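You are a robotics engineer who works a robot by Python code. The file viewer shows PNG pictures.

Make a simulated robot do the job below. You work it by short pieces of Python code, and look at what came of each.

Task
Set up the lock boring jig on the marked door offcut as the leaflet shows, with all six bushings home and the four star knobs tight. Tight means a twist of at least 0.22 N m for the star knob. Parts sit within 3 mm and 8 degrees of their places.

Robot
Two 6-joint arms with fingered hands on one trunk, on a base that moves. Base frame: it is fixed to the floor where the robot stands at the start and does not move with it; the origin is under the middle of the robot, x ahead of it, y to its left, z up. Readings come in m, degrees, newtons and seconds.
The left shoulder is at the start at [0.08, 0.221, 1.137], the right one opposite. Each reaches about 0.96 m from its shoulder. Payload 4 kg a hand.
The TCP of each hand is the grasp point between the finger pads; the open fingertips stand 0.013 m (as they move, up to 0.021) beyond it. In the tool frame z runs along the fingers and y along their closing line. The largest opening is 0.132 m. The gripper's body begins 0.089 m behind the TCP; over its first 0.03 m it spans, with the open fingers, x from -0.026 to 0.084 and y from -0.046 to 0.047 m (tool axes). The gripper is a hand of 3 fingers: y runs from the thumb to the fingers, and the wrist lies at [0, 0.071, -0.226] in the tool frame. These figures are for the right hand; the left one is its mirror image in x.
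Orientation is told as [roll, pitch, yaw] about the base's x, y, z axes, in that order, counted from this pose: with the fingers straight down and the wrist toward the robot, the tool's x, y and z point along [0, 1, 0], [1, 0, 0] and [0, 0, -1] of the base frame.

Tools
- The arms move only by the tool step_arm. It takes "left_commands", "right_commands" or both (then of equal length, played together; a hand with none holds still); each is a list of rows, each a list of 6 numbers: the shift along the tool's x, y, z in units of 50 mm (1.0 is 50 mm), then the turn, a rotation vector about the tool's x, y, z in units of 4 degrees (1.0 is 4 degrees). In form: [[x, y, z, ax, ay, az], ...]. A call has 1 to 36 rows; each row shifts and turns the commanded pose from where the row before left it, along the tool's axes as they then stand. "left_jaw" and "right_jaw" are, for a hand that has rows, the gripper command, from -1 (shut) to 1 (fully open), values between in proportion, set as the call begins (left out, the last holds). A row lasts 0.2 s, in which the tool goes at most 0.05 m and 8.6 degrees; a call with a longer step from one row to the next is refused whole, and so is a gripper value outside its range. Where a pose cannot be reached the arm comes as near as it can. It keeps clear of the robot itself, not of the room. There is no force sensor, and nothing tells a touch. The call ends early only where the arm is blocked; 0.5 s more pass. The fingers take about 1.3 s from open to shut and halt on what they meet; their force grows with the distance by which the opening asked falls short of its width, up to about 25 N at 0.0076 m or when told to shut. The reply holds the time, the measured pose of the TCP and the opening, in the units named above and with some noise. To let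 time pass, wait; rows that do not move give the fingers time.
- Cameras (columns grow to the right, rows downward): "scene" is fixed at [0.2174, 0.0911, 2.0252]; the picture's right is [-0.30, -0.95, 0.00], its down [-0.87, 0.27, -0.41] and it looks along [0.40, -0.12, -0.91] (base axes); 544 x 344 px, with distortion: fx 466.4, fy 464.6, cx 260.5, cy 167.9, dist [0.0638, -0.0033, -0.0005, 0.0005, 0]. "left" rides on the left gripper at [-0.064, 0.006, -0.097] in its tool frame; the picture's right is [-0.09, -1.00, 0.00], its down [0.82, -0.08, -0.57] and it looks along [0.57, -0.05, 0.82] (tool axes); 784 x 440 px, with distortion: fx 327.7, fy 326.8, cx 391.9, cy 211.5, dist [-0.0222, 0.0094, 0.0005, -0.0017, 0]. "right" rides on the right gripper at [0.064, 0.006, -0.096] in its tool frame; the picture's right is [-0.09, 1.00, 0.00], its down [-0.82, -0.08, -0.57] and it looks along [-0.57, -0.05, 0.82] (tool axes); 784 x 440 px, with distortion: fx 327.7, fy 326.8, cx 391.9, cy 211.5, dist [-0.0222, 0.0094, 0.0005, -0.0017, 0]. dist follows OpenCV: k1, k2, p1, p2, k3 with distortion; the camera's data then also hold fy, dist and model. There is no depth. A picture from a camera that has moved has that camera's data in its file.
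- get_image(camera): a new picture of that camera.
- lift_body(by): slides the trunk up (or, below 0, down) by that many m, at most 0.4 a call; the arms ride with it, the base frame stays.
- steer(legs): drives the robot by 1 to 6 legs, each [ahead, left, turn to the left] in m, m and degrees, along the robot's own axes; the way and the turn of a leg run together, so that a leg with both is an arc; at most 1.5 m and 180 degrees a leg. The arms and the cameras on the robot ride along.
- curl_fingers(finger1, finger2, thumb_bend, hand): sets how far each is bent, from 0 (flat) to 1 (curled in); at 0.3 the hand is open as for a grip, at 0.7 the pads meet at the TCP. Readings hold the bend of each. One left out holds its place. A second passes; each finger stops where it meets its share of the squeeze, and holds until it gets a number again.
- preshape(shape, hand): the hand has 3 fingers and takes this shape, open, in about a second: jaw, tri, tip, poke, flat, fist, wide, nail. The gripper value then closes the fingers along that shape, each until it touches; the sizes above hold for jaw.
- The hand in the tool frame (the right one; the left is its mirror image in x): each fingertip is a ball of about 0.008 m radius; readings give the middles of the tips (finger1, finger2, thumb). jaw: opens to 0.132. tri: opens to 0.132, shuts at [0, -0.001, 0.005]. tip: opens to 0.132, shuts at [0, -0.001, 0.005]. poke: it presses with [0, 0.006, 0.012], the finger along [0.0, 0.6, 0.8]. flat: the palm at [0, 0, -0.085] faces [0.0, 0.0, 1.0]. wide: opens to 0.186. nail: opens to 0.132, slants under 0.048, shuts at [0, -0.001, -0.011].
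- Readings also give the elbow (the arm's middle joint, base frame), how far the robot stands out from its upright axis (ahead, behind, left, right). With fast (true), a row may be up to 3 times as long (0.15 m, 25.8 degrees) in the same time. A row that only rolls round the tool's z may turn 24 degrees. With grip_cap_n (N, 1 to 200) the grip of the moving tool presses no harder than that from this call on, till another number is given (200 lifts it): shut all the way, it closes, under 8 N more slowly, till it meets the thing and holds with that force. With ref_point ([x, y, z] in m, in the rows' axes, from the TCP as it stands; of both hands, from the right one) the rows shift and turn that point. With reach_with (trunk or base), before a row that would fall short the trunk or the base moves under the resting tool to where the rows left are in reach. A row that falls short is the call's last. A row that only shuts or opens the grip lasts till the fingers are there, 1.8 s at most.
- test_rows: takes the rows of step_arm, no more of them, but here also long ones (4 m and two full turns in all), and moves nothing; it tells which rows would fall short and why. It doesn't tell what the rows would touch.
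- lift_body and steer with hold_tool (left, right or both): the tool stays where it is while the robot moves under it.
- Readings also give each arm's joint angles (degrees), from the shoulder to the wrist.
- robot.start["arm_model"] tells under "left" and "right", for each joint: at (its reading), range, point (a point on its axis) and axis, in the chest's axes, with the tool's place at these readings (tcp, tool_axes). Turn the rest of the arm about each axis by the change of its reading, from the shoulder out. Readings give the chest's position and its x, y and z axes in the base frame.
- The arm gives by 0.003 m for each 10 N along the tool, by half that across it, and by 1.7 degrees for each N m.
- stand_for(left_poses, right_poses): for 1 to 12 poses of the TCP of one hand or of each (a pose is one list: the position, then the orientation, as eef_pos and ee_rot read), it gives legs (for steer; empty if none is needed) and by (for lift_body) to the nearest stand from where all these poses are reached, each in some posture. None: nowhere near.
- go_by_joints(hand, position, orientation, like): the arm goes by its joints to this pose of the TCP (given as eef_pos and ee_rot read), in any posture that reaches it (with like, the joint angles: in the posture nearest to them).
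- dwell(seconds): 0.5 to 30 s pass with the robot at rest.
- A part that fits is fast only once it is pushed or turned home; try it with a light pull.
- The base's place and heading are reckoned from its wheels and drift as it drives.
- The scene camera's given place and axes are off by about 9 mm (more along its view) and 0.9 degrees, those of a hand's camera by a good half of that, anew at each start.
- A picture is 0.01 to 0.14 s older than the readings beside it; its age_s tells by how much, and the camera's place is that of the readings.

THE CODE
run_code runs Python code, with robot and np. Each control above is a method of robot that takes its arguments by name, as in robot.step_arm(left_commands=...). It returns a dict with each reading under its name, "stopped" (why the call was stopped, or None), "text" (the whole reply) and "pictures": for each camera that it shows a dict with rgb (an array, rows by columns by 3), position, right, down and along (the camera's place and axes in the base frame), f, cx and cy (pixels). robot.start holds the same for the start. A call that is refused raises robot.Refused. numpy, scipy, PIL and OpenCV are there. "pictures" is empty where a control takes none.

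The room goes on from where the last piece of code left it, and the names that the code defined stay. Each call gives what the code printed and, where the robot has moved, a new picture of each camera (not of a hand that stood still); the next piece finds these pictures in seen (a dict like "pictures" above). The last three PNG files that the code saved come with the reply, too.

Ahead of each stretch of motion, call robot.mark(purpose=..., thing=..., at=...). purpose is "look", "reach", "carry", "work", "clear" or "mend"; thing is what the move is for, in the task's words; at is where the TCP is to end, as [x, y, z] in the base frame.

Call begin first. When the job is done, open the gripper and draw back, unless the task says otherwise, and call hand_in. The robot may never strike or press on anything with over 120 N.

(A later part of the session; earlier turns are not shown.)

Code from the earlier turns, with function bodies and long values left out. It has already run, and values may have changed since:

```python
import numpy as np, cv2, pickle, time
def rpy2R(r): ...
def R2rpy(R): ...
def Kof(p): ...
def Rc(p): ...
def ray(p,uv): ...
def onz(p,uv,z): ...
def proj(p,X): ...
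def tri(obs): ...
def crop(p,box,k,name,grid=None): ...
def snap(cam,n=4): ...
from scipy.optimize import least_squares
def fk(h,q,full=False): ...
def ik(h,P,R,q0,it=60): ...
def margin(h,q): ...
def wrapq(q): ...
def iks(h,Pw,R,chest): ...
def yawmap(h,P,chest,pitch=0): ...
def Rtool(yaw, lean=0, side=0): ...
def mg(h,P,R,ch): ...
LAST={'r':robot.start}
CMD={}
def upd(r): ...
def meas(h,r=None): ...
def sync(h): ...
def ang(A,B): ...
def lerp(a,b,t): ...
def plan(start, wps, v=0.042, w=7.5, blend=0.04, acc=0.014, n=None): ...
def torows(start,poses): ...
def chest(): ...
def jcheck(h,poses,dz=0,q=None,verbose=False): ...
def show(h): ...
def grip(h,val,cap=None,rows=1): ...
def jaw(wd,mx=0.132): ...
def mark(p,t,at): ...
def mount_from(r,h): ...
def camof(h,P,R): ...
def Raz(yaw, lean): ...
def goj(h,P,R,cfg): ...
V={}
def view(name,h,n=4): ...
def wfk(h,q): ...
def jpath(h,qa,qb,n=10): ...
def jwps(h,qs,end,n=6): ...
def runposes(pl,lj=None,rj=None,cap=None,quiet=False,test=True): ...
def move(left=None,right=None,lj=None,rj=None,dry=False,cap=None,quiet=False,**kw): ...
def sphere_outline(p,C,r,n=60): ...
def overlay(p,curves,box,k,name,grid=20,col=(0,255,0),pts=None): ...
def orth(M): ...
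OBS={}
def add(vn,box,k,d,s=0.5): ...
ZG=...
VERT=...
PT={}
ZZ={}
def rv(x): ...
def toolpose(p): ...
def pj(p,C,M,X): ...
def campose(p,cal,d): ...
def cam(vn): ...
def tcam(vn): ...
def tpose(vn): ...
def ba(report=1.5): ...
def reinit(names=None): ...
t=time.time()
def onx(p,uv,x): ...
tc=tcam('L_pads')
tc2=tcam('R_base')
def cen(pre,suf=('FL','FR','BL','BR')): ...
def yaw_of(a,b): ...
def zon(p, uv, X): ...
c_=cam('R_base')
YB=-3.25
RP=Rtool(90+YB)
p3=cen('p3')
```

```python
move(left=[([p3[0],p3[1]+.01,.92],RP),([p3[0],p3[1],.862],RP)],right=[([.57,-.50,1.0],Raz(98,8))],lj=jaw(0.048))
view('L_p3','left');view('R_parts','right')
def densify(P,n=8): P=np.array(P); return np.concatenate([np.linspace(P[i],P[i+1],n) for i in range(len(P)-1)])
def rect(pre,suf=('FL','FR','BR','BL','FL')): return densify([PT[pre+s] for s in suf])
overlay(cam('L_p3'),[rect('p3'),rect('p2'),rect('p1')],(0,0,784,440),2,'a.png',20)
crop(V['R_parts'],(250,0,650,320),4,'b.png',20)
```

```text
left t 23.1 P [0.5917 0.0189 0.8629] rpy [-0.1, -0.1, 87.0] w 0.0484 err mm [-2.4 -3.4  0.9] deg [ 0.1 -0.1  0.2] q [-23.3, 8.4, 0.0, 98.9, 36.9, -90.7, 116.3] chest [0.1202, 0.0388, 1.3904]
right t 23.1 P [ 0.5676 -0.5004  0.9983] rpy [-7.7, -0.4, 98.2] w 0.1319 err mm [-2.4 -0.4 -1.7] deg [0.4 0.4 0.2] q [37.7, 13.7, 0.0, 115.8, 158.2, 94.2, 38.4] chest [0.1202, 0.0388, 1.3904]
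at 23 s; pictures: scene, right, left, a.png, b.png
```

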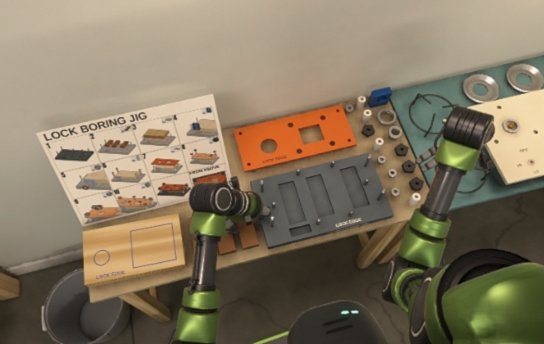

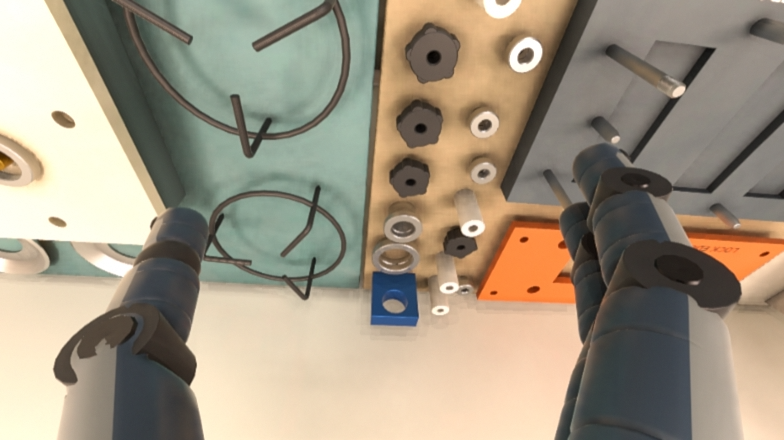

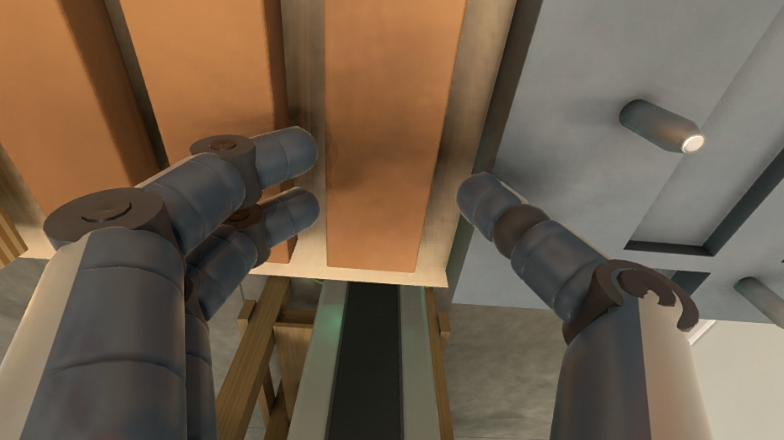

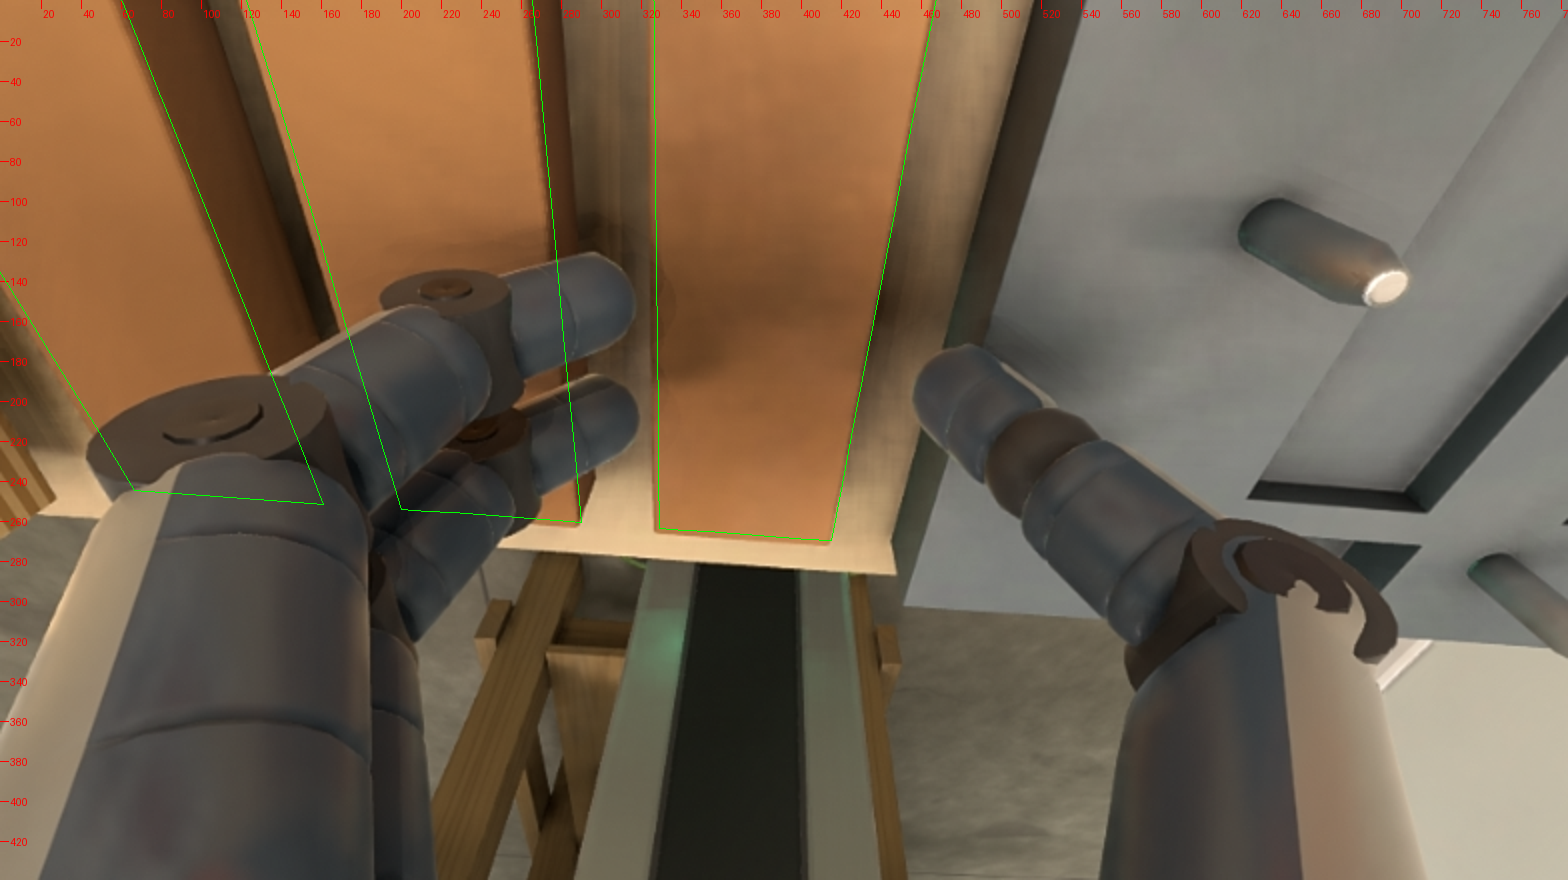

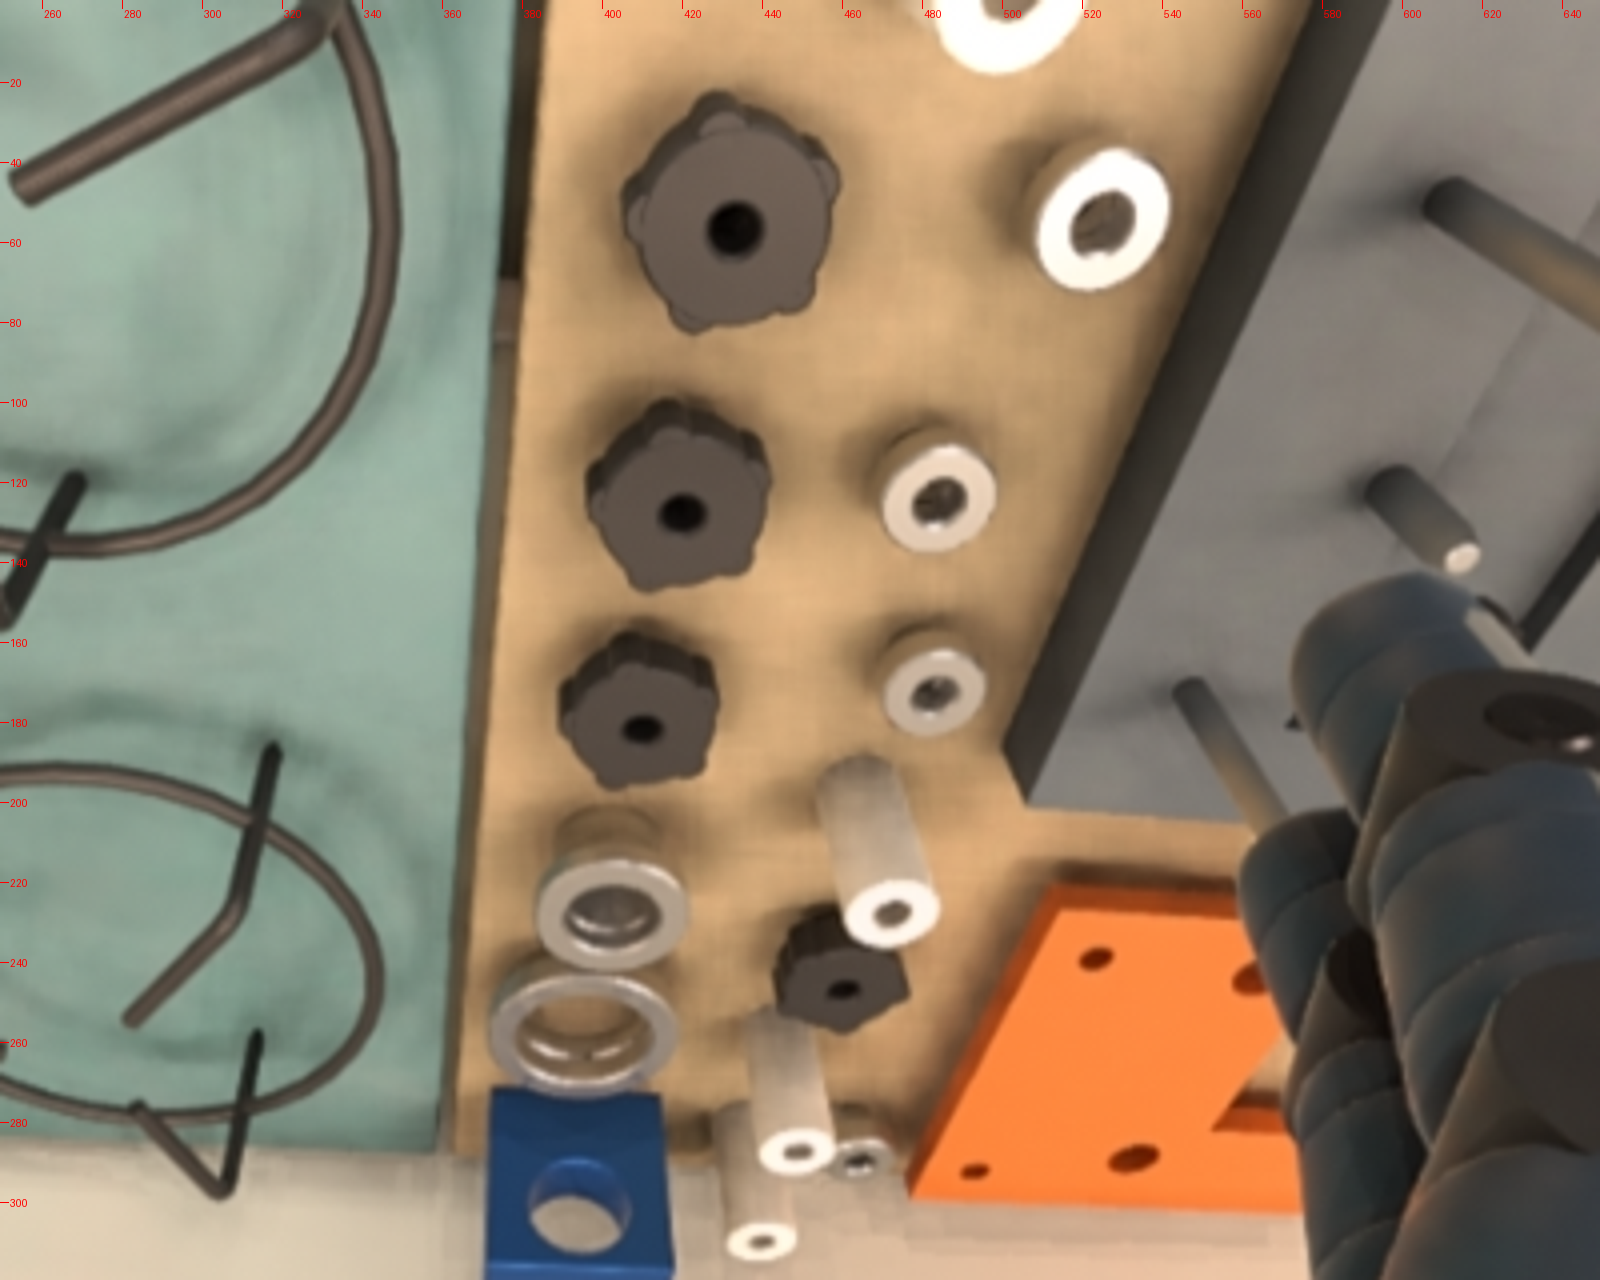

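```python
add('L_p3',(0,0),2,dict(p3FL=(655,532),p3FR=(829,545),p2FR=(578,527),pinL=(1387,287),k1FL=(1247,498),k1FR=(1429,513),slBR=(1422,546),bFL=(904,606),bFLb=(892,541)),0.7)
add('R_parts',(250,0),4,dict(kn1=(735,229),kn2=(682,513),kn3=(643,729),kn4=(843,989),bu1=(1103,221),bu2=(939,498),bu3=(935,692),bu4=(859,1160),sp2=(892,914),sp3=(797,1152),sp4=(762,1242),eb=(612,914),big=(583,1035),bBR=(1028,806),bBRb=(1001,748),pinR=(1462,558),sbFR=(1452,201),sbBR=(1191,690),oFR=(1059,909),oFRb=(1052,885),oBR=(911,1199),cFR=(1096,958),cBR=(975,1171),sBR=(1134,1159),qBR=(1211,1131),blFRb=(491,1087),blFLb=(660,1094)))
ZG['bl']=lambda n:n[:2]=='bl' and n[-1]!='b'
VERT+= [('bFL','bFLb'),('bBR','bBRb'),('blFR','blFRb'),('blFL','blFLb')]
del OBS[('leaf','dBRb')]
reinit();ba(1.0)
P,R=tpose('L_p3');print(P,R2rpy(R),CMD['left'][0],cen('p3'))
tc=tcam('L_p3')
def onzt(p,uv,z): 
    d=ray(p,uv);o=np.array(p['position']);return (o+d*((z-o[2])/d[:,2])[:,None]).squeeze()
print(onzt(tc,np.array([(654,20),(655,532),(930,20),(829,545)])/2-.5,P[2]-ZZ['pad']))
crop(V['R_parts'],(440,0,784,340),4,'a.png',20)
```

```text
cost 48.3 n 363
left [ 4.7 -0.8  1.1] [ 0.43 -0.66 -0.09] sd [0.6 0.5 0.7] [0.16 0.19 0.14]
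right [3.4 4.4 4.6] [ 0.04 -0.19  0.21] sd [0.6 0.5 0.6] [0.11 0.12 0.11]
scene [-5.3 -0.1 19.5] [ 0.5  -0.31 -0.67] sd [4.4 4.3 3. ] [0.19 0.21 0.1 ]
  L_p3 [ 0.1 -0.2 -0.3] [ 0.03 -0.    0.02]
  L_pads [-0.4 -0.4  0. ] [-0.08 -0.06 -0.01]
  R_base [-0.2  0.4 -0.3] [0.02 0.01 0.02]
  R_parts [ 0.1 -0.2  0.2] [-0.07 -0.04 -0.02]
  S [ 0. -0. -0.] [-0.  0.  0.]
  leaf [0.3 0.4 0.3] [ 0.1   0.05 -0.03]
{'base': 0.845, 'bench': 0.8218, 'pad': 0.8399, 'pin': 0.8723, 'stud': 0.9127, 'orange': 0.8421, 'door': 0.8679, 'bu': 0.8393, 'sp': 0.8674, 'kn': 0.8421, 'bl': 0.8846}
  tip left [-1.2 -1.1]  tip left [-1.3  0.1]  tip left [0.2 1. ]  tip right [ 0.7 -5. ]  tip right [-1.3  0.2]  tip right [-1.2  0.9]
[0.591  0.0194 0.8622] [-0.0941 -0.1577 87.0855] [0.5941 0.0223 0.862 ] [0.5939 0.0228 0.8398]
[[-0.0523  0.0237  0.0223]
 [ 0.0565  0.0255  0.0223]
 [-0.0563 -0.0188  0.0223]
 [ 0.0573 -0.0178  0.0223]]
at 23 s; pictures: a.png
```

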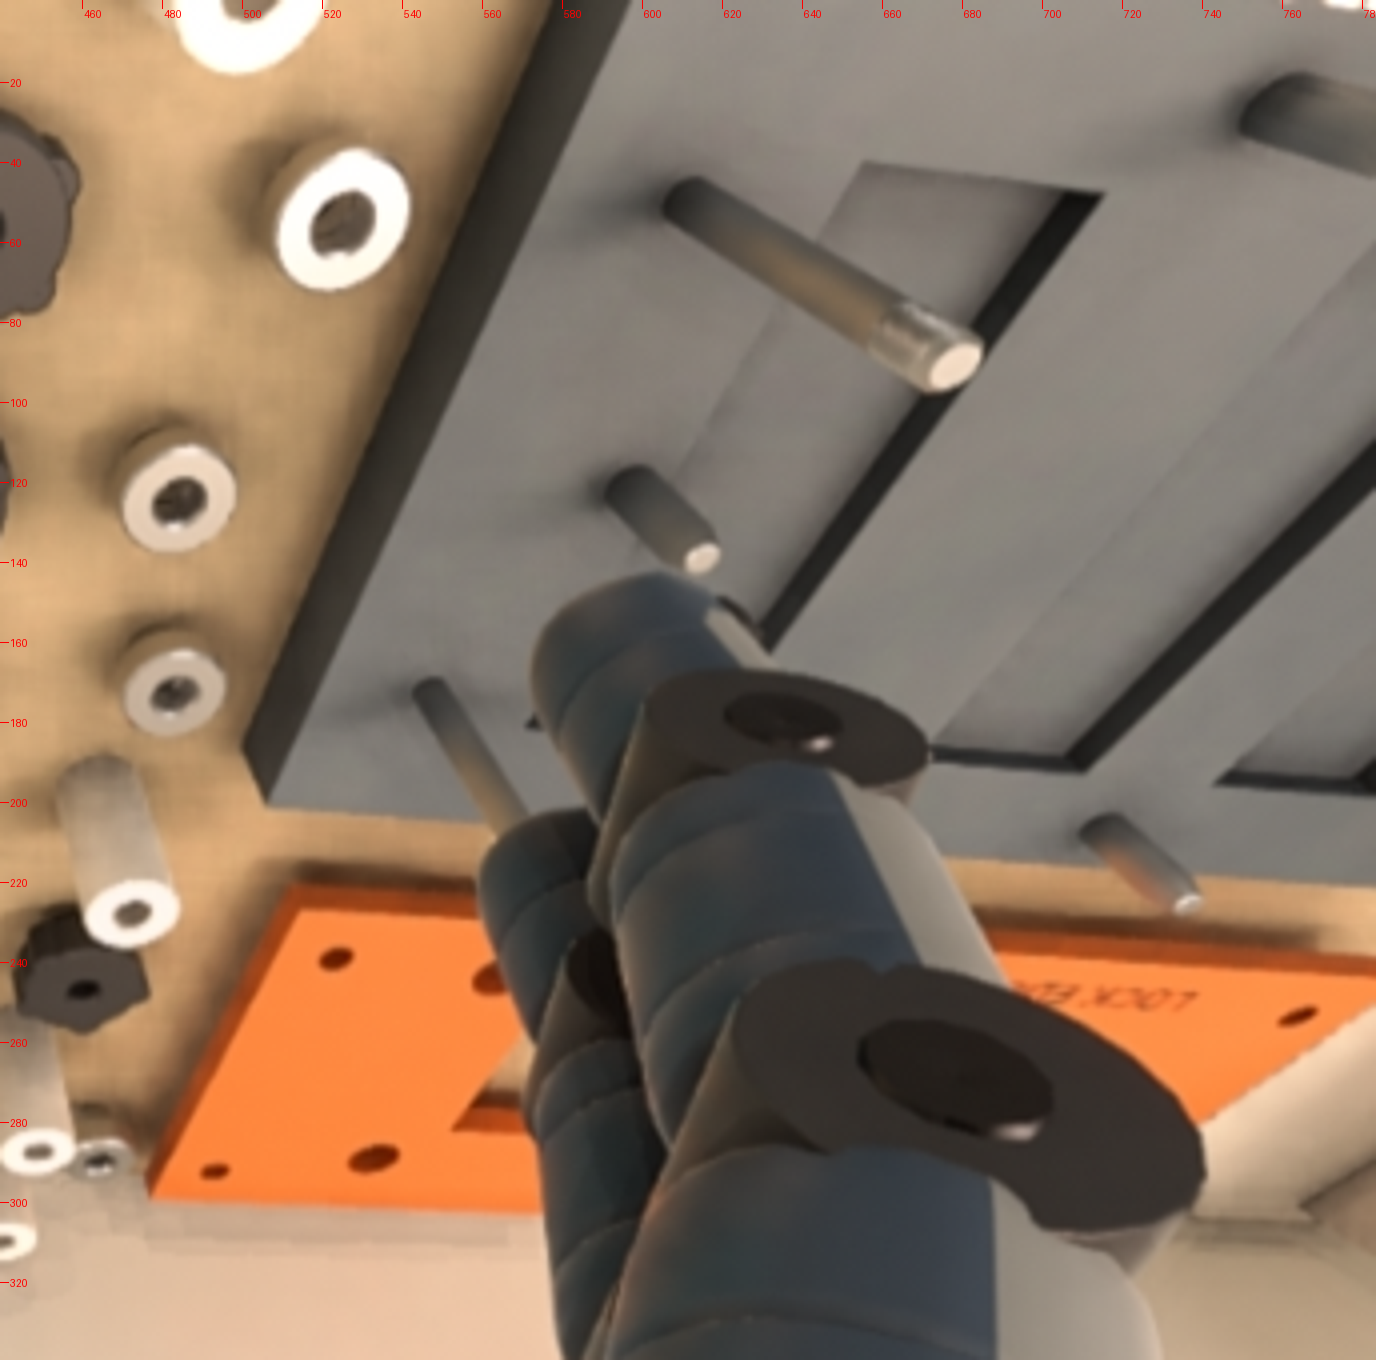

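```python
add('R_parts',(440,0),4,dict(stFR=(955,366),k3FR=(862,161),k3FL=(1107,192),k2BL=(1087,773),k1BR=(1213,784),pinBL=(1187,903),cFL=(1298,1017)))
ba(1.0)
def rebase(vn): CMD[V[vn]['h']]=tpose(vn)
rebase('L_p3')
p3=cen('p3'); ZG_PAD=ZZ['pad']+0.0012
move(left=[([p3[0],p3[1],.853],RP,0.012),([p3[0],p3[1],ZG_PAD],RP,0.006)])
grip('left',-1,cap=12)
view('L_g3','left');show('left')
```

```text
cost 51.4 n 376
left [ 4.7 -0.8  1. ] [ 0.39 -0.66 -0.09] sd [0.6 0.5 0.7] [0.16 0.19 0.14]
right [3.5 4.4 4.7] [ 0.01 -0.23  0.21] sd [0.6 0.5 0.6] [0.1  0.12 0.11]
scene [-5.1 -0.5 19.9] [ 0.52 -0.3  -0.66] sd [4.3 4.2 2.9] [0.19 0.21 0.1 ]
  L_p3 [ 0.1 -0.2 -0.4] [ 0.04 -0.01  0.03]
  L_pads [-0.4 -0.4  0.1] [-0.08 -0.05 -0.01]
  R_base [-0.2  0.4 -0.3] [ 0.   -0.    0.03]
  R_parts [ 0.1 -0.1  0.1] [-0.03 -0.04 -0.04]
  S [ 0. -0. -0.] [-0. -0.  0.]
  leaf [0.3 0.4 0.4] [ 0.08  0.04 -0.02]
{'base': 0.8449, 'bench': 0.8218, 'pad': 0.8399, 'pin': 0.8723, 'stud': 0.9128, 'orange': 0.8424, 'door': 0.868, 'bu': 0.8395, 'sp': 0.8675, 'kn': 0.8422, 'bl': 0.8847}
  res L_pads sbFL [-0.2 -1. ]
  tip left [-1.1 -1.1]  tip left [-1.2  0. ]  tip left [0.1 1.1]  tip right [ 0.8 -5. ]  tip right [-1.3  0.2]  tip right [-1.2  1. ]
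left t 24.1 P [0.5965 0.0221 0.8433] rpy [0.1, 0.3, 86.5] w 0.0472 err mm [ 2.5 -0.7  2.2] deg [-0.3  0.1 -0.3] q [-22.4, 8.3, 0.0, 95.5, 37.7, -88.7, 113.3] chest [0.1198, 0.0392, 1.3905]
grip left 0.0404 [0.58, 0.58, 0.58] [[-0.0117, 0.0295, 0.0047], [0.0116, 0.0282, 0.0046], [-0.0008, -0.0286, 0.0026]]
left t 25.1 P [0.5955 0.0208 0.8419] rpy [0.1, 0.2, 86.5] w 0.0404 err mm [ 1.5 -2.   0.8] deg [-0.2  0.1 -0.3] q [-22.5, 8.3, 0.0, 95.4, 37.7, -88.6, 113.2] chest [0.1203, 0.0388, 1.3904]
at 25 s; pictures: scene, left
```

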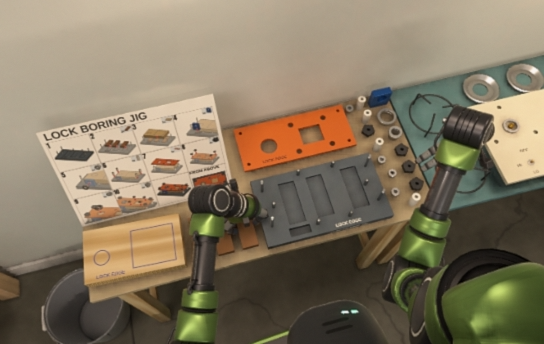

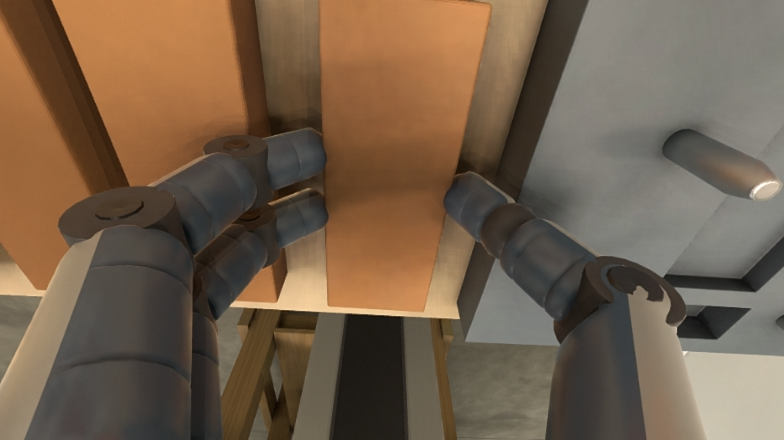

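```python
k3=np.mean([PT['k3'+s] for s in('FL','FR','BL','BR')],0);print(k3,yaw_of('k3FL','k3BL'),yaw_of('k3FR','k3BR'))
mark('carry','pad',[k3[0],k3[1],0.857])
move(left=[([p3[0],p3[1],.865],RP,0.012),([p3[0],p3[1]-.005,.95],RP)])
view('L_up3','left');print(LAST['r']['left_fingertips'])
crop(V['L_up3'],(250,0,560,330),4,'a.png',20)
```

```text
[ 0.6045 -0.2967  0.8449] -3.223779277037866 -3.090558442251215
left t 26.8 P [0.5946 0.0176 0.95  ] rpy [0.0, 0.3, 86.5] w 0.0402 err mm [ 0.6 -0.2  0. ] deg [-0.3  0.  -0.2] q [-22.9, 13.0, 0.0, 107.8, 38.5, -101.8, 124.2] chest [0.1204, 0.0389, 1.3904]
[[-0.0117, 0.0295, 0.0047], [0.0116, 0.0282, 0.0046], [-0.0008, -0.0286, 0.0026]]
at 27 s; pictures: scene, left, a.png
```

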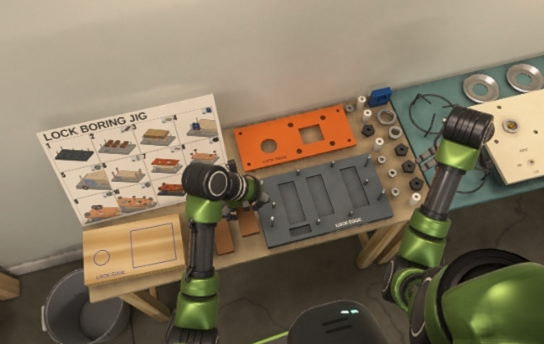

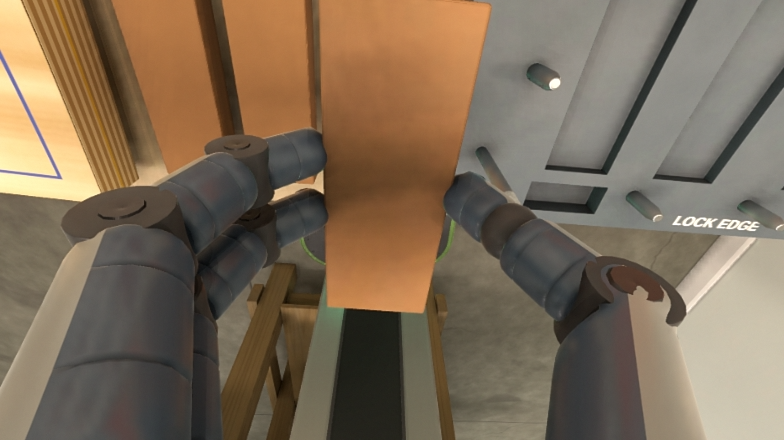

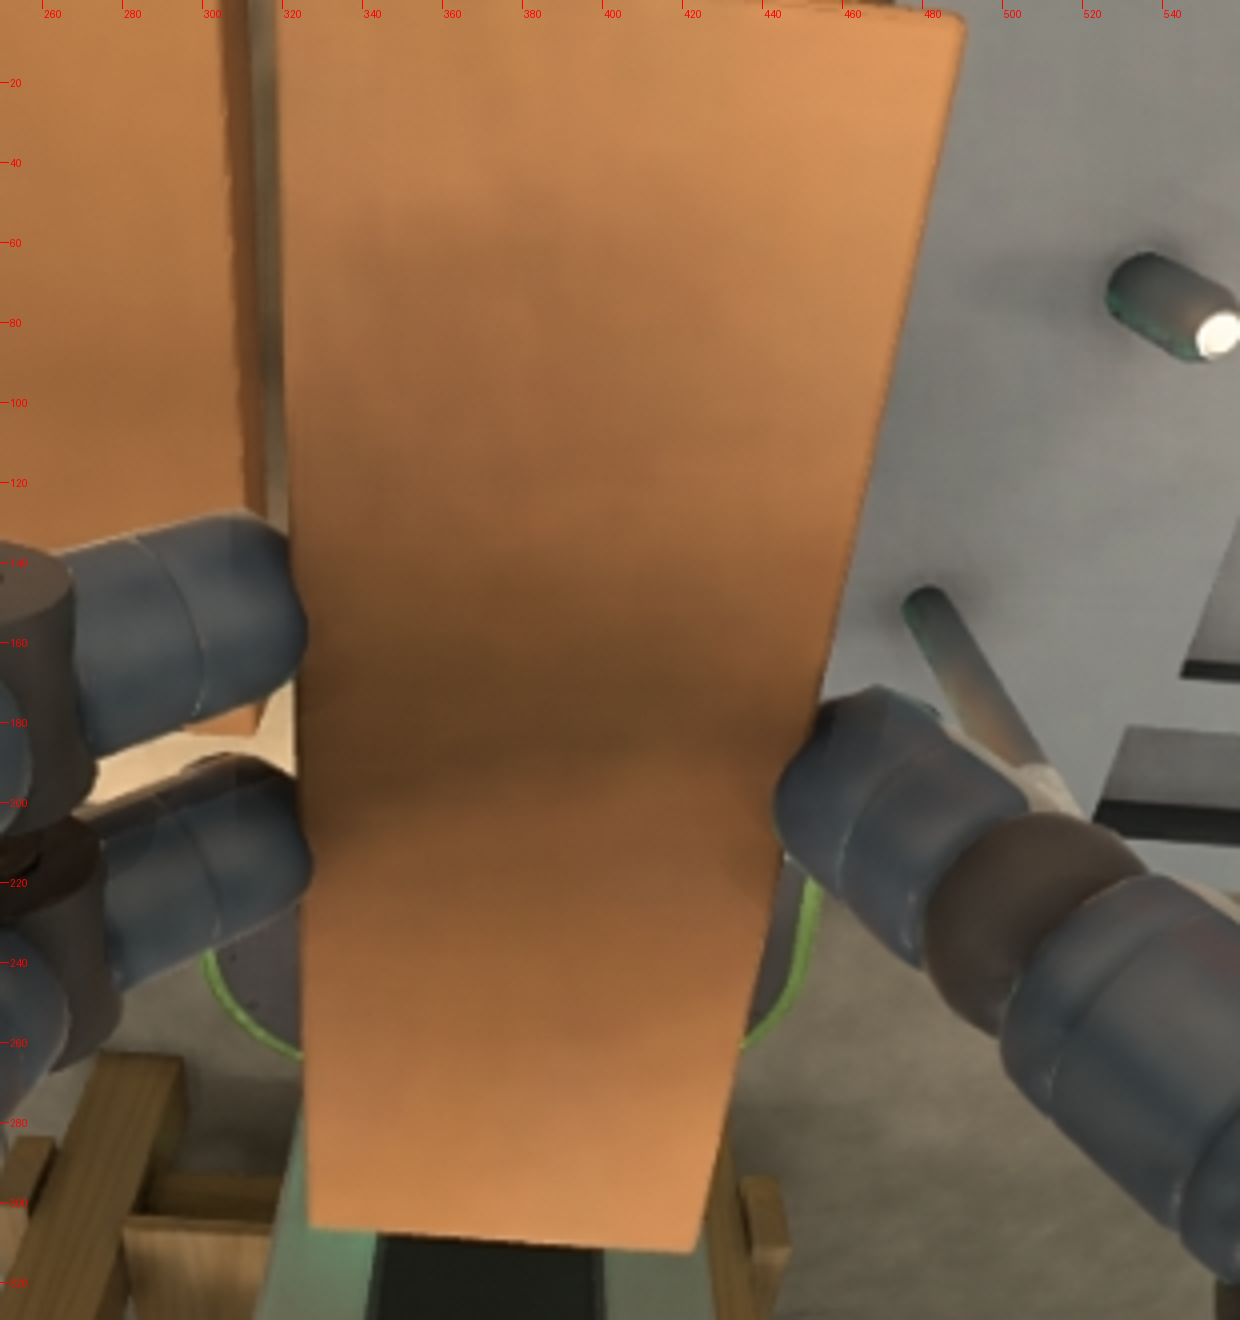

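```python
def fitrect(tc,W,L,corners,edges,x0):
    # top face of a held box in the tool frame; corners {(sx,sy):uv}; edges [((axis,sign),uv)]
    def res(x):
        R=rv(x[3:]);r=[]
        for (sx,sy),uv in corners.items(): r+=list(proj(tc,x[:3]+R@[sx*L/2,sy*W/2,0])-uv)
        for (ax,sg),uv in edges:
            d=ray(tc,uv)[0];o=tc['position'];n=R[:,2];X=o+d*((x[:3]-o)@n)/(d@n);l=R.T@(X-x[:3])
            r.append((l[ax]-sg*(L if ax==0 else W)/2)*2500)
        r+=list((x[3:5]-x0[3:5])/np.radians(2))
        return np.array(r)
    s=least_squares(res,x0,x_scale=1e-2); print('fit',(s.x[:3]*1000).round(1),np.degrees(s.x[3:]).round(1),'res',s.fun.round(1))
    return s.x[:3],rv(s.x[3:])
print([np.linalg.norm(PT[a]-PT[b]).round(4) for a,b in [('p1FL','p1FR'),('p2FL','p2FR'),('p3FL','p3FR'),('p3BL','p3BR'),('p1FL','p1BL'),('p2FL','p2BL'),('p3FL','p3BL'),('k1FL','k1FR'),('k2FL','k2FR'),('k2FL','k2BL'),('k3FL','k3BL')]])
def px(xy,box,k): return np.array(xy,float)/k-.5+np.array(box[:2])
B=(250,0)
PW,PLn=0.0432,0.1188
o,Ro=fitrect(tcam('L_up3'),PW,PLn,{(-1,-1):px((965,15),B,4),(1,1):px((310,1226),B,4),(1,-1):px((695,1253),B,4)},[((1,1),px((277,20),B,4))],np.zeros(6))
k2=cen('k2');YB=np.mean([yaw_of('k%dF%s'%(i,s),'k%dB%s'%(i,s)) for i in(1,2,3) for s in 'LR']);print(k2,YB)
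def toolfor(Pobj,Robj,o,Ro):
    R=Robj@Ro.T; return np.array(Pobj)-R@o,R
RP=Rtool(90+YB)
Pt,Rt=toolfor([k2[0],k2[1],0.875],RP,o,Ro);print(Pt,R2rpy(Rt))
mark('carry','pad',[k2[0],k2[1],0.857])
move(left=[([.6,-.12,.95],Rt),([Pt[0],Pt[1],.925],Rt),(Pt,Rt,0.02)])
view('L_k2','left');view('R_k2','right')
overlay(cam('L_k2'),[rect('k1'),rect('k2'),rect('k3'),rect('sl')]+[PT[n] for n in PT if n[:3]=='pin' or n[:2]=='st'],(0,0,784,440),2,'a.png',20)
```

```text
[np.float64(0.0433), np.float64(0.0431), np.float64(0.0431), np.float64(0.0431), np.float64(0.1187), np.float64(0.1185), np.float64(0.1189), np.float64(0.0458), np.float64(0.0453), np.float64(0.1208), np.float64(0.1212)]
fit [0.6 0.8 0.6] [ 1.   0.6 -0.1] res [ 0.1  0.  -0.   0.2 -0.  -0.2 -0.   0.5  0.3]
[ 0.6105 -0.1967  0.8449] -3.390047676686789
[ 0.611  -0.1975  0.8756] [-0.603  -0.9912 86.523 ]
left t 30.1 P [ 0.6109 -0.1971  0.877 ] rpy [-0.4, -1.1, 86.5] w 0.0388 err mm [-0.1  0.4  1.4] deg [ 0.1  0.2 -0. ] q [-43.2, 30.6, 0.0, 68.6, 29.9, -73.8, 127.7] chest [0.1209, 0.0383, 1.3909]
at 30 s; pictures: scene, left, a.png
```

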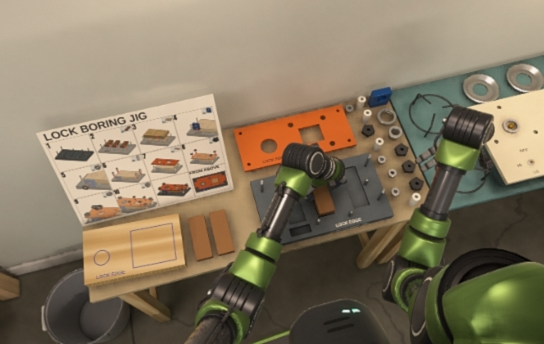

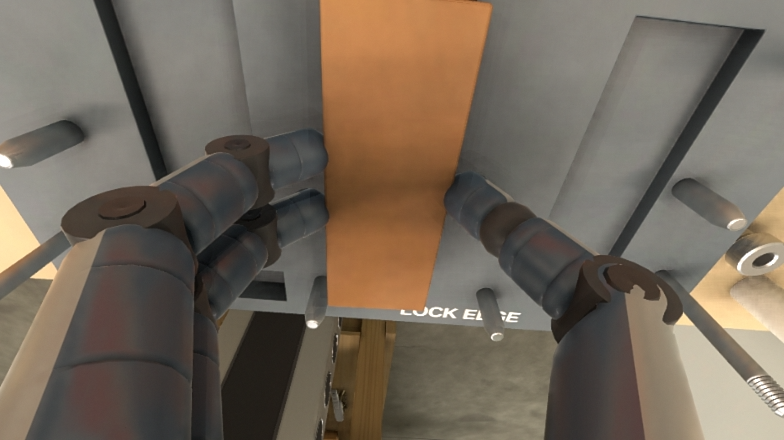

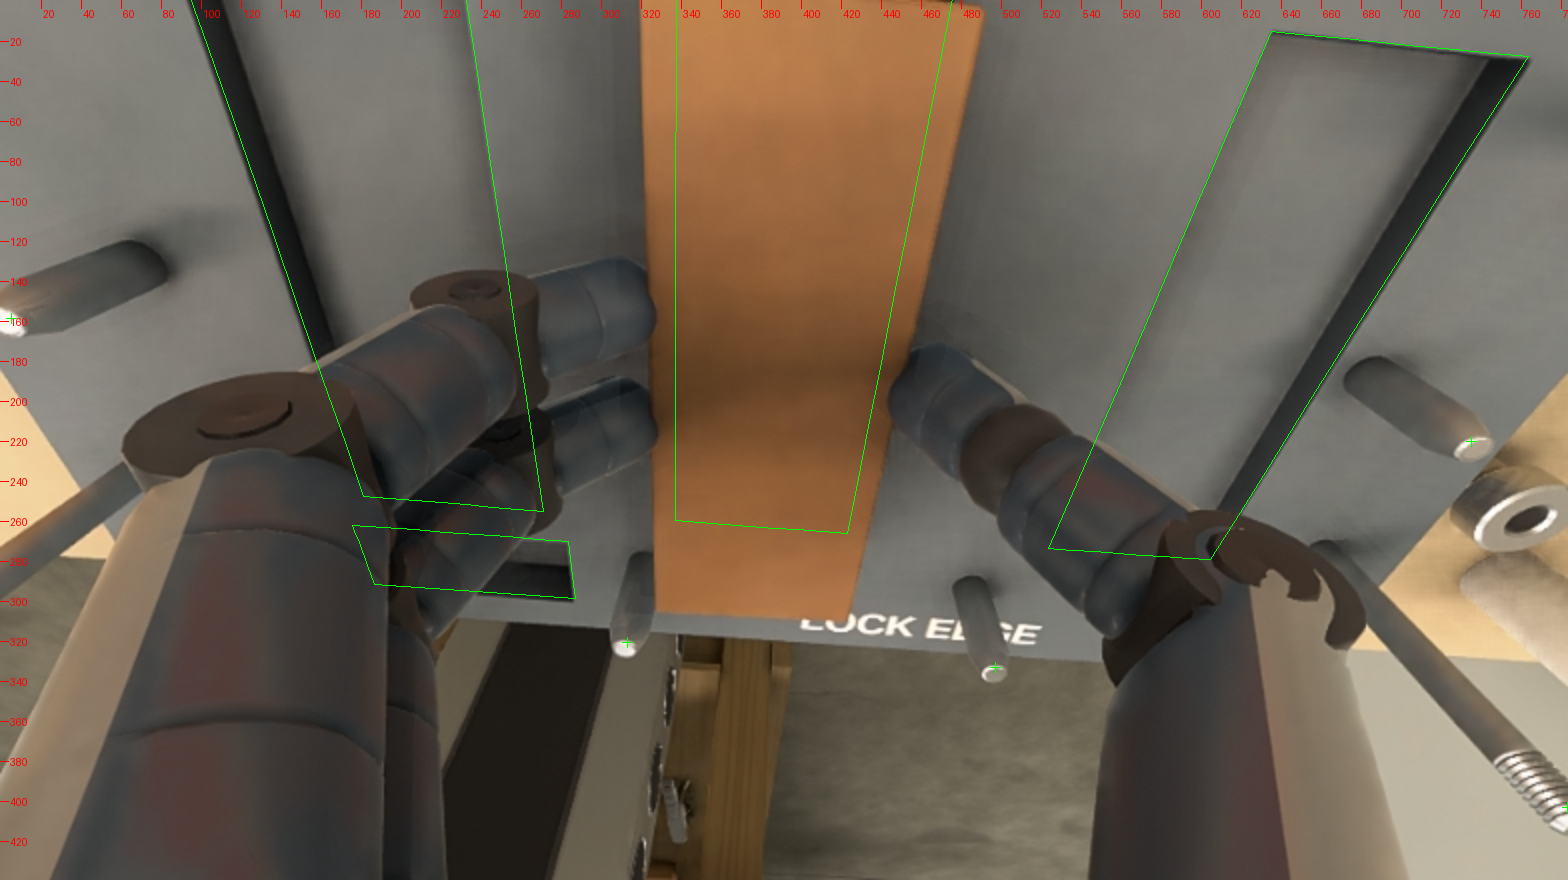

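```python
add('L_k2',(0,0),2,dict(k3BL=(1272,31),k3BR=(1530,58),pinR=(1473,447),pinFR=(994,673),pinFL=(624,648),slBR=(568,543),slFR=(575,602),pinL=(8,322),bu1=(1528,518)),0.7)
add('L_up3',(0,0),1,dict(pinL=(554.5,83.5),slBR=(608,188.5),slFR=(593.5,214),k1FL=(545.5,168.5),k1FR=(610,175),k2FL=(654.5,177.5),k2FR=(710,183.5),pinFL=(658,218)),1.0)
add('L_up3',(250,0),4,dict(slBL=(1130,726),sbFL=(925,602)),0.7)
ba(1.0)
o,Ro=fitrect(tcam('L_k2'),PW,PLn,{(-1,-1):px((985,8),(0,0),2),(1,1):px((656,611),(0,0),2),(1,-1):px((849,620),(0,0),2)},[((1,1),px((640,10),(0,0),2))],np.zeros(6))
k2=cen('k2');YB=np.mean([yaw_of('k%dF%s'%(i,s),'k%dB%s'%(i,s)) for i in(1,2,3) for s in 'LR']);RP=Rtool(90+YB)
P,R=tpose('L_k2');print('pad now',P+R@o,R2rpy(R@Ro),'pocket',k2,YB)
```

```text
cost 61.9 n 414
left [ 4.8 -1.1  1. ] [ 0.32 -0.73 -0.09] sd [0.6 0.5 0.6] [0.11 0.15 0.11]
right [3.5 4.5 4.6] [ 0.03 -0.23  0.22] sd [0.5 0.5 0.5] [0.09 0.12 0.1 ]
scene [-5.3  0.4 19.4] [ 0.48 -0.31 -0.67] sd [4.2 4.  2.8] [0.18 0.2  0.1 ]
  L_k2 [ 0.2 -0.2 -0.4] [ 0.07 -0.02 -0.05]
  L_p3 [-0.1 -0.1 -0.1] [-0.   -0.    0.03]
  L_pads [-0.6 -0.4  0.2] [-0.14 -0.01 -0.03]
  L_up3 [ 0.3 -0.1 -0.2] [ 0.03 -0.02  0.06]
  R_base [-0.2  0.5 -0.2] [-0.   -0.01  0.02]
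  R_parts [ 0.1 -0.   0.2] [-0.02 -0.03 -0.04]
  S [-0.  0.  0.] [ 0.  0. -0.]
  leaf [0.3 0.3 0.4] [ 0.07  0.04 -0.02]
{'base': 0.8451, 'bench': 0.822, 'pad': 0.8401, 'pin': 0.8727, 'stud': 0.913, 'orange': 0.8427, 'door': 0.8681, 'bu': 0.8399, 'sp': 0.8678, 'kn': 0.8426, 'bl': 0.8851}
  res L_pads sbFL [-0.5 -1.2]
  res L_up3 k1FR [-2.4 -0.5]
  res L_up3 k2FL [-1.2  0.6]
  res L_up3 k2FR [ 1.4 -0.2]
  tip left [-1.4 -1. ]  tip left [-1.5  0.2]  tip left [-0.1  1.4]  tip right [ 0.3 -5. ]  tip right [-1.7  0.1]  tip right [-1.2  0.9]
fit [0.5 0.3 1.1] [-0.4 -0.2 -0.1] res [-0.  -0.1  0.4  0.  -0.4  0.1  0.  -0.2 -0.1]
pad now [ 0.6103 -0.1961  0.8747] [-0.5597 -1.533  86.5209] pocket [ 0.6104 -0.1966  0.8451] -3.399964743690657
at 30 s; pictures: none, as the robot has not moved
```

```python
rebase('L_k2')
Pt,Rt=toolfor([k2[0],k2[1],0.856],RP,o,Ro)
move(left=[(Pt+[0,0,.011],Rt,0.008),(Pt,Rt,0.005)])
print(LAST['r']['left_fingertips'])
view('L_k2in','left')
o2,Ro2=None,None
overlay(cam('L_k2in'),[rect('k1'),rect('k2'),rect('k3'),rect('sl')]+[PT[n] for n in PT if n[:3]=='pin' or n[:2]=='st'],(0,0,784,440),2,'a.png',20)
```

```text
left t 31.2 P [ 0.6112 -0.1971  0.8587] rpy [0.0, 0.5, 86.5] w 0.0388 err mm [ 0.3 -0.2  1.6] deg [-0.1 -0.2 -0. ] q [-42.7, 30.2, 0.0, 66.1, 32.1, -71.0, 125.4] chest [0.1209, 0.0384, 1.3909]
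[[-0.0117, 0.0295, 0.0047], [0.0116, 0.0282, 0.0046], [-0.0002, -0.0278, 0.0039]]
at 31 s; pictures: scene, left, a.png
```

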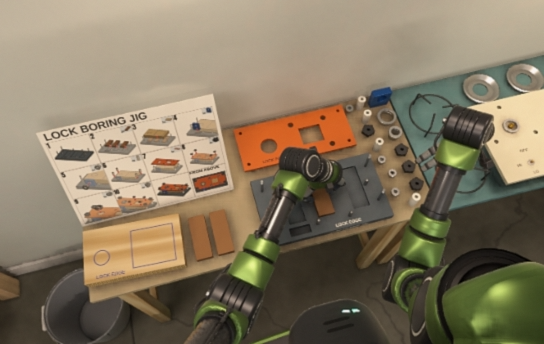

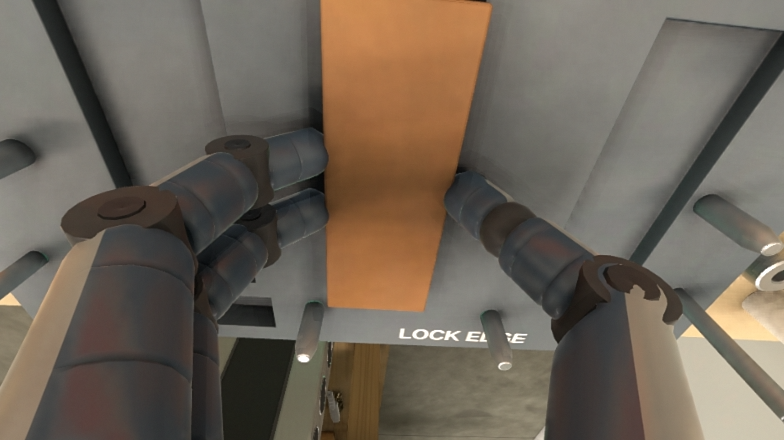

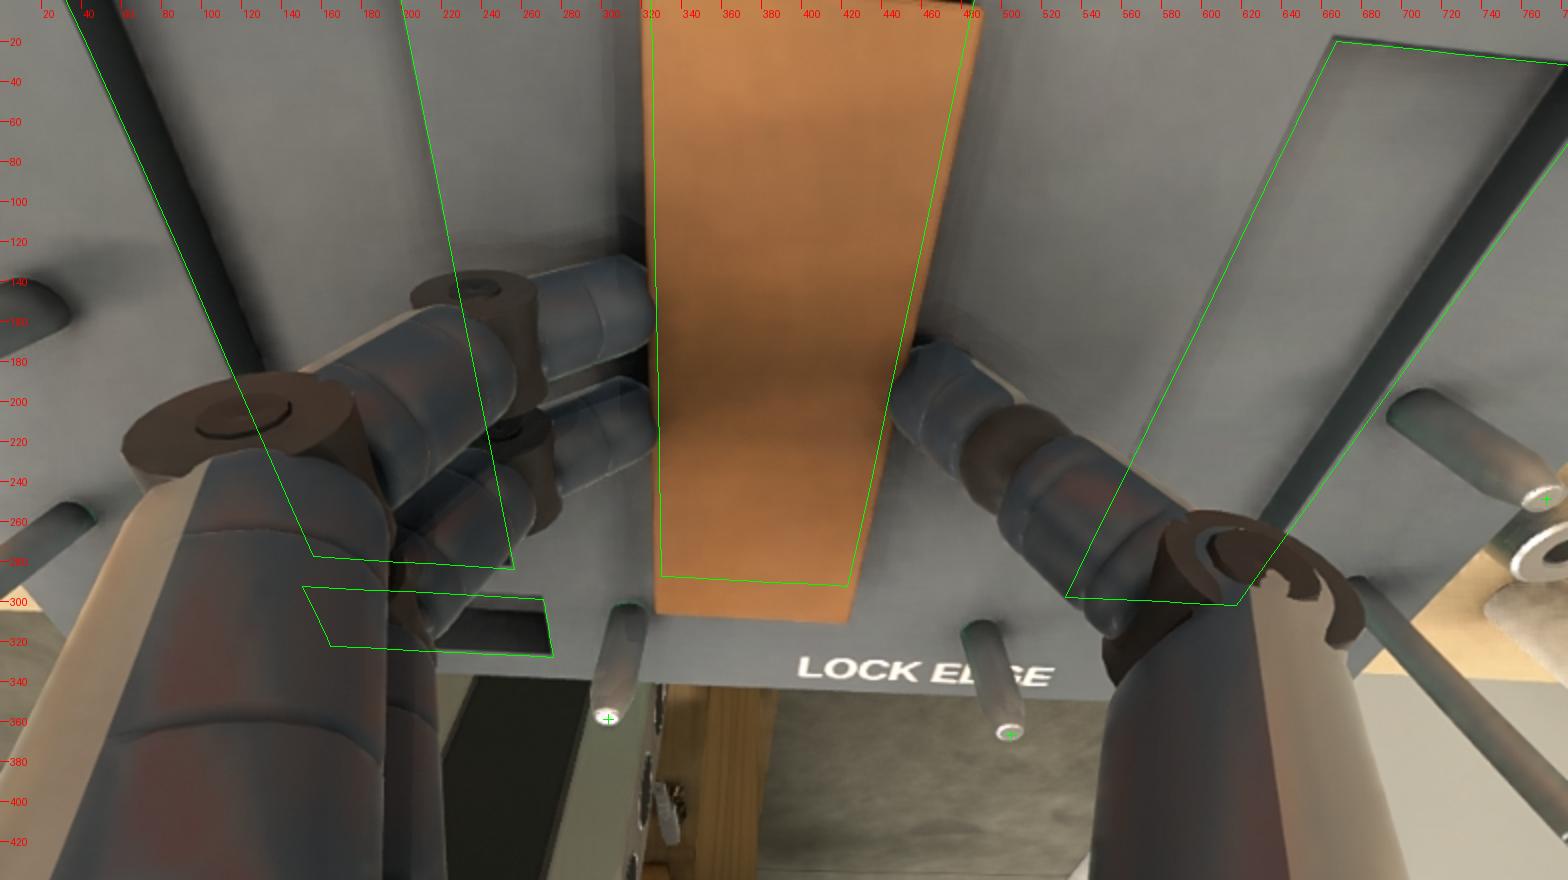

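```python
ex=np.array([np.cos(np.radians(YB)),np.sin(np.radians(YB)),0]);ey=np.array([-ex[1],ex[0],0]);ez=np.array([0,0,1.])
mark('clear','pad',CMD['left'][0]+[0,0,.09])
grip('left',jaw(0.049))
g2=cen('p2')-0.02*ex
mark('reach','pad',[g2[0],g2[1],0.84])
P0=CMD['left'][0]
move(left=[(P0+[0,0,.015],RP,0.015),([P0[0],P0[1],.95],RP),([g2[0],g2[1],.95],RP),([g2[0],g2[1],.862],RP)],lj=jaw(0.048))
view('L_p2','left');view('R_after1','right')
overlay(cam('L_p2'),[rect('p2'),rect('p1'),rect('k1')]+[PT[n] for n in PT if n[:3]=='pin' or n[:2]=='st'],(0,0,784,440),2,'a.png',20)
def padbox(k,z=0.857):
    c=cen(k);P=[c+ex*sx*PLn/2+ey*sy*PW/2 for sx,sy in((1,1),(1,-1),(-1,-1),(-1,1),(1,1))];P=np.array(P);P[:,2]=z;return densify(P)
overlay(cam('R_after1'),[padbox('k2'),rect('k2')],(560,0,784,240),5,'b.png',20)
```

```text
grip left 0.0494 [0.55, 0.54, 0.56] [[-0.0111, 0.0332, 0.0047], [0.0111, 0.0337, 0.0046], [-0.0003, -0.0335, 0.0034]]
left t 35.8 P [0.5784 0.087  0.8633] rpy [0.0, 0.3, 86.6] w 0.0482 err mm [0.5 1.3 1.3] deg [-0.3  0.  -0. ] q [-14.7, 3.4, 0.0, 104.8, 39.7, -96.7, 110.2] chest [0.1205, 0.0374, 1.3896]
at 36 s; pictures: scene, left, a.png, b.png
```

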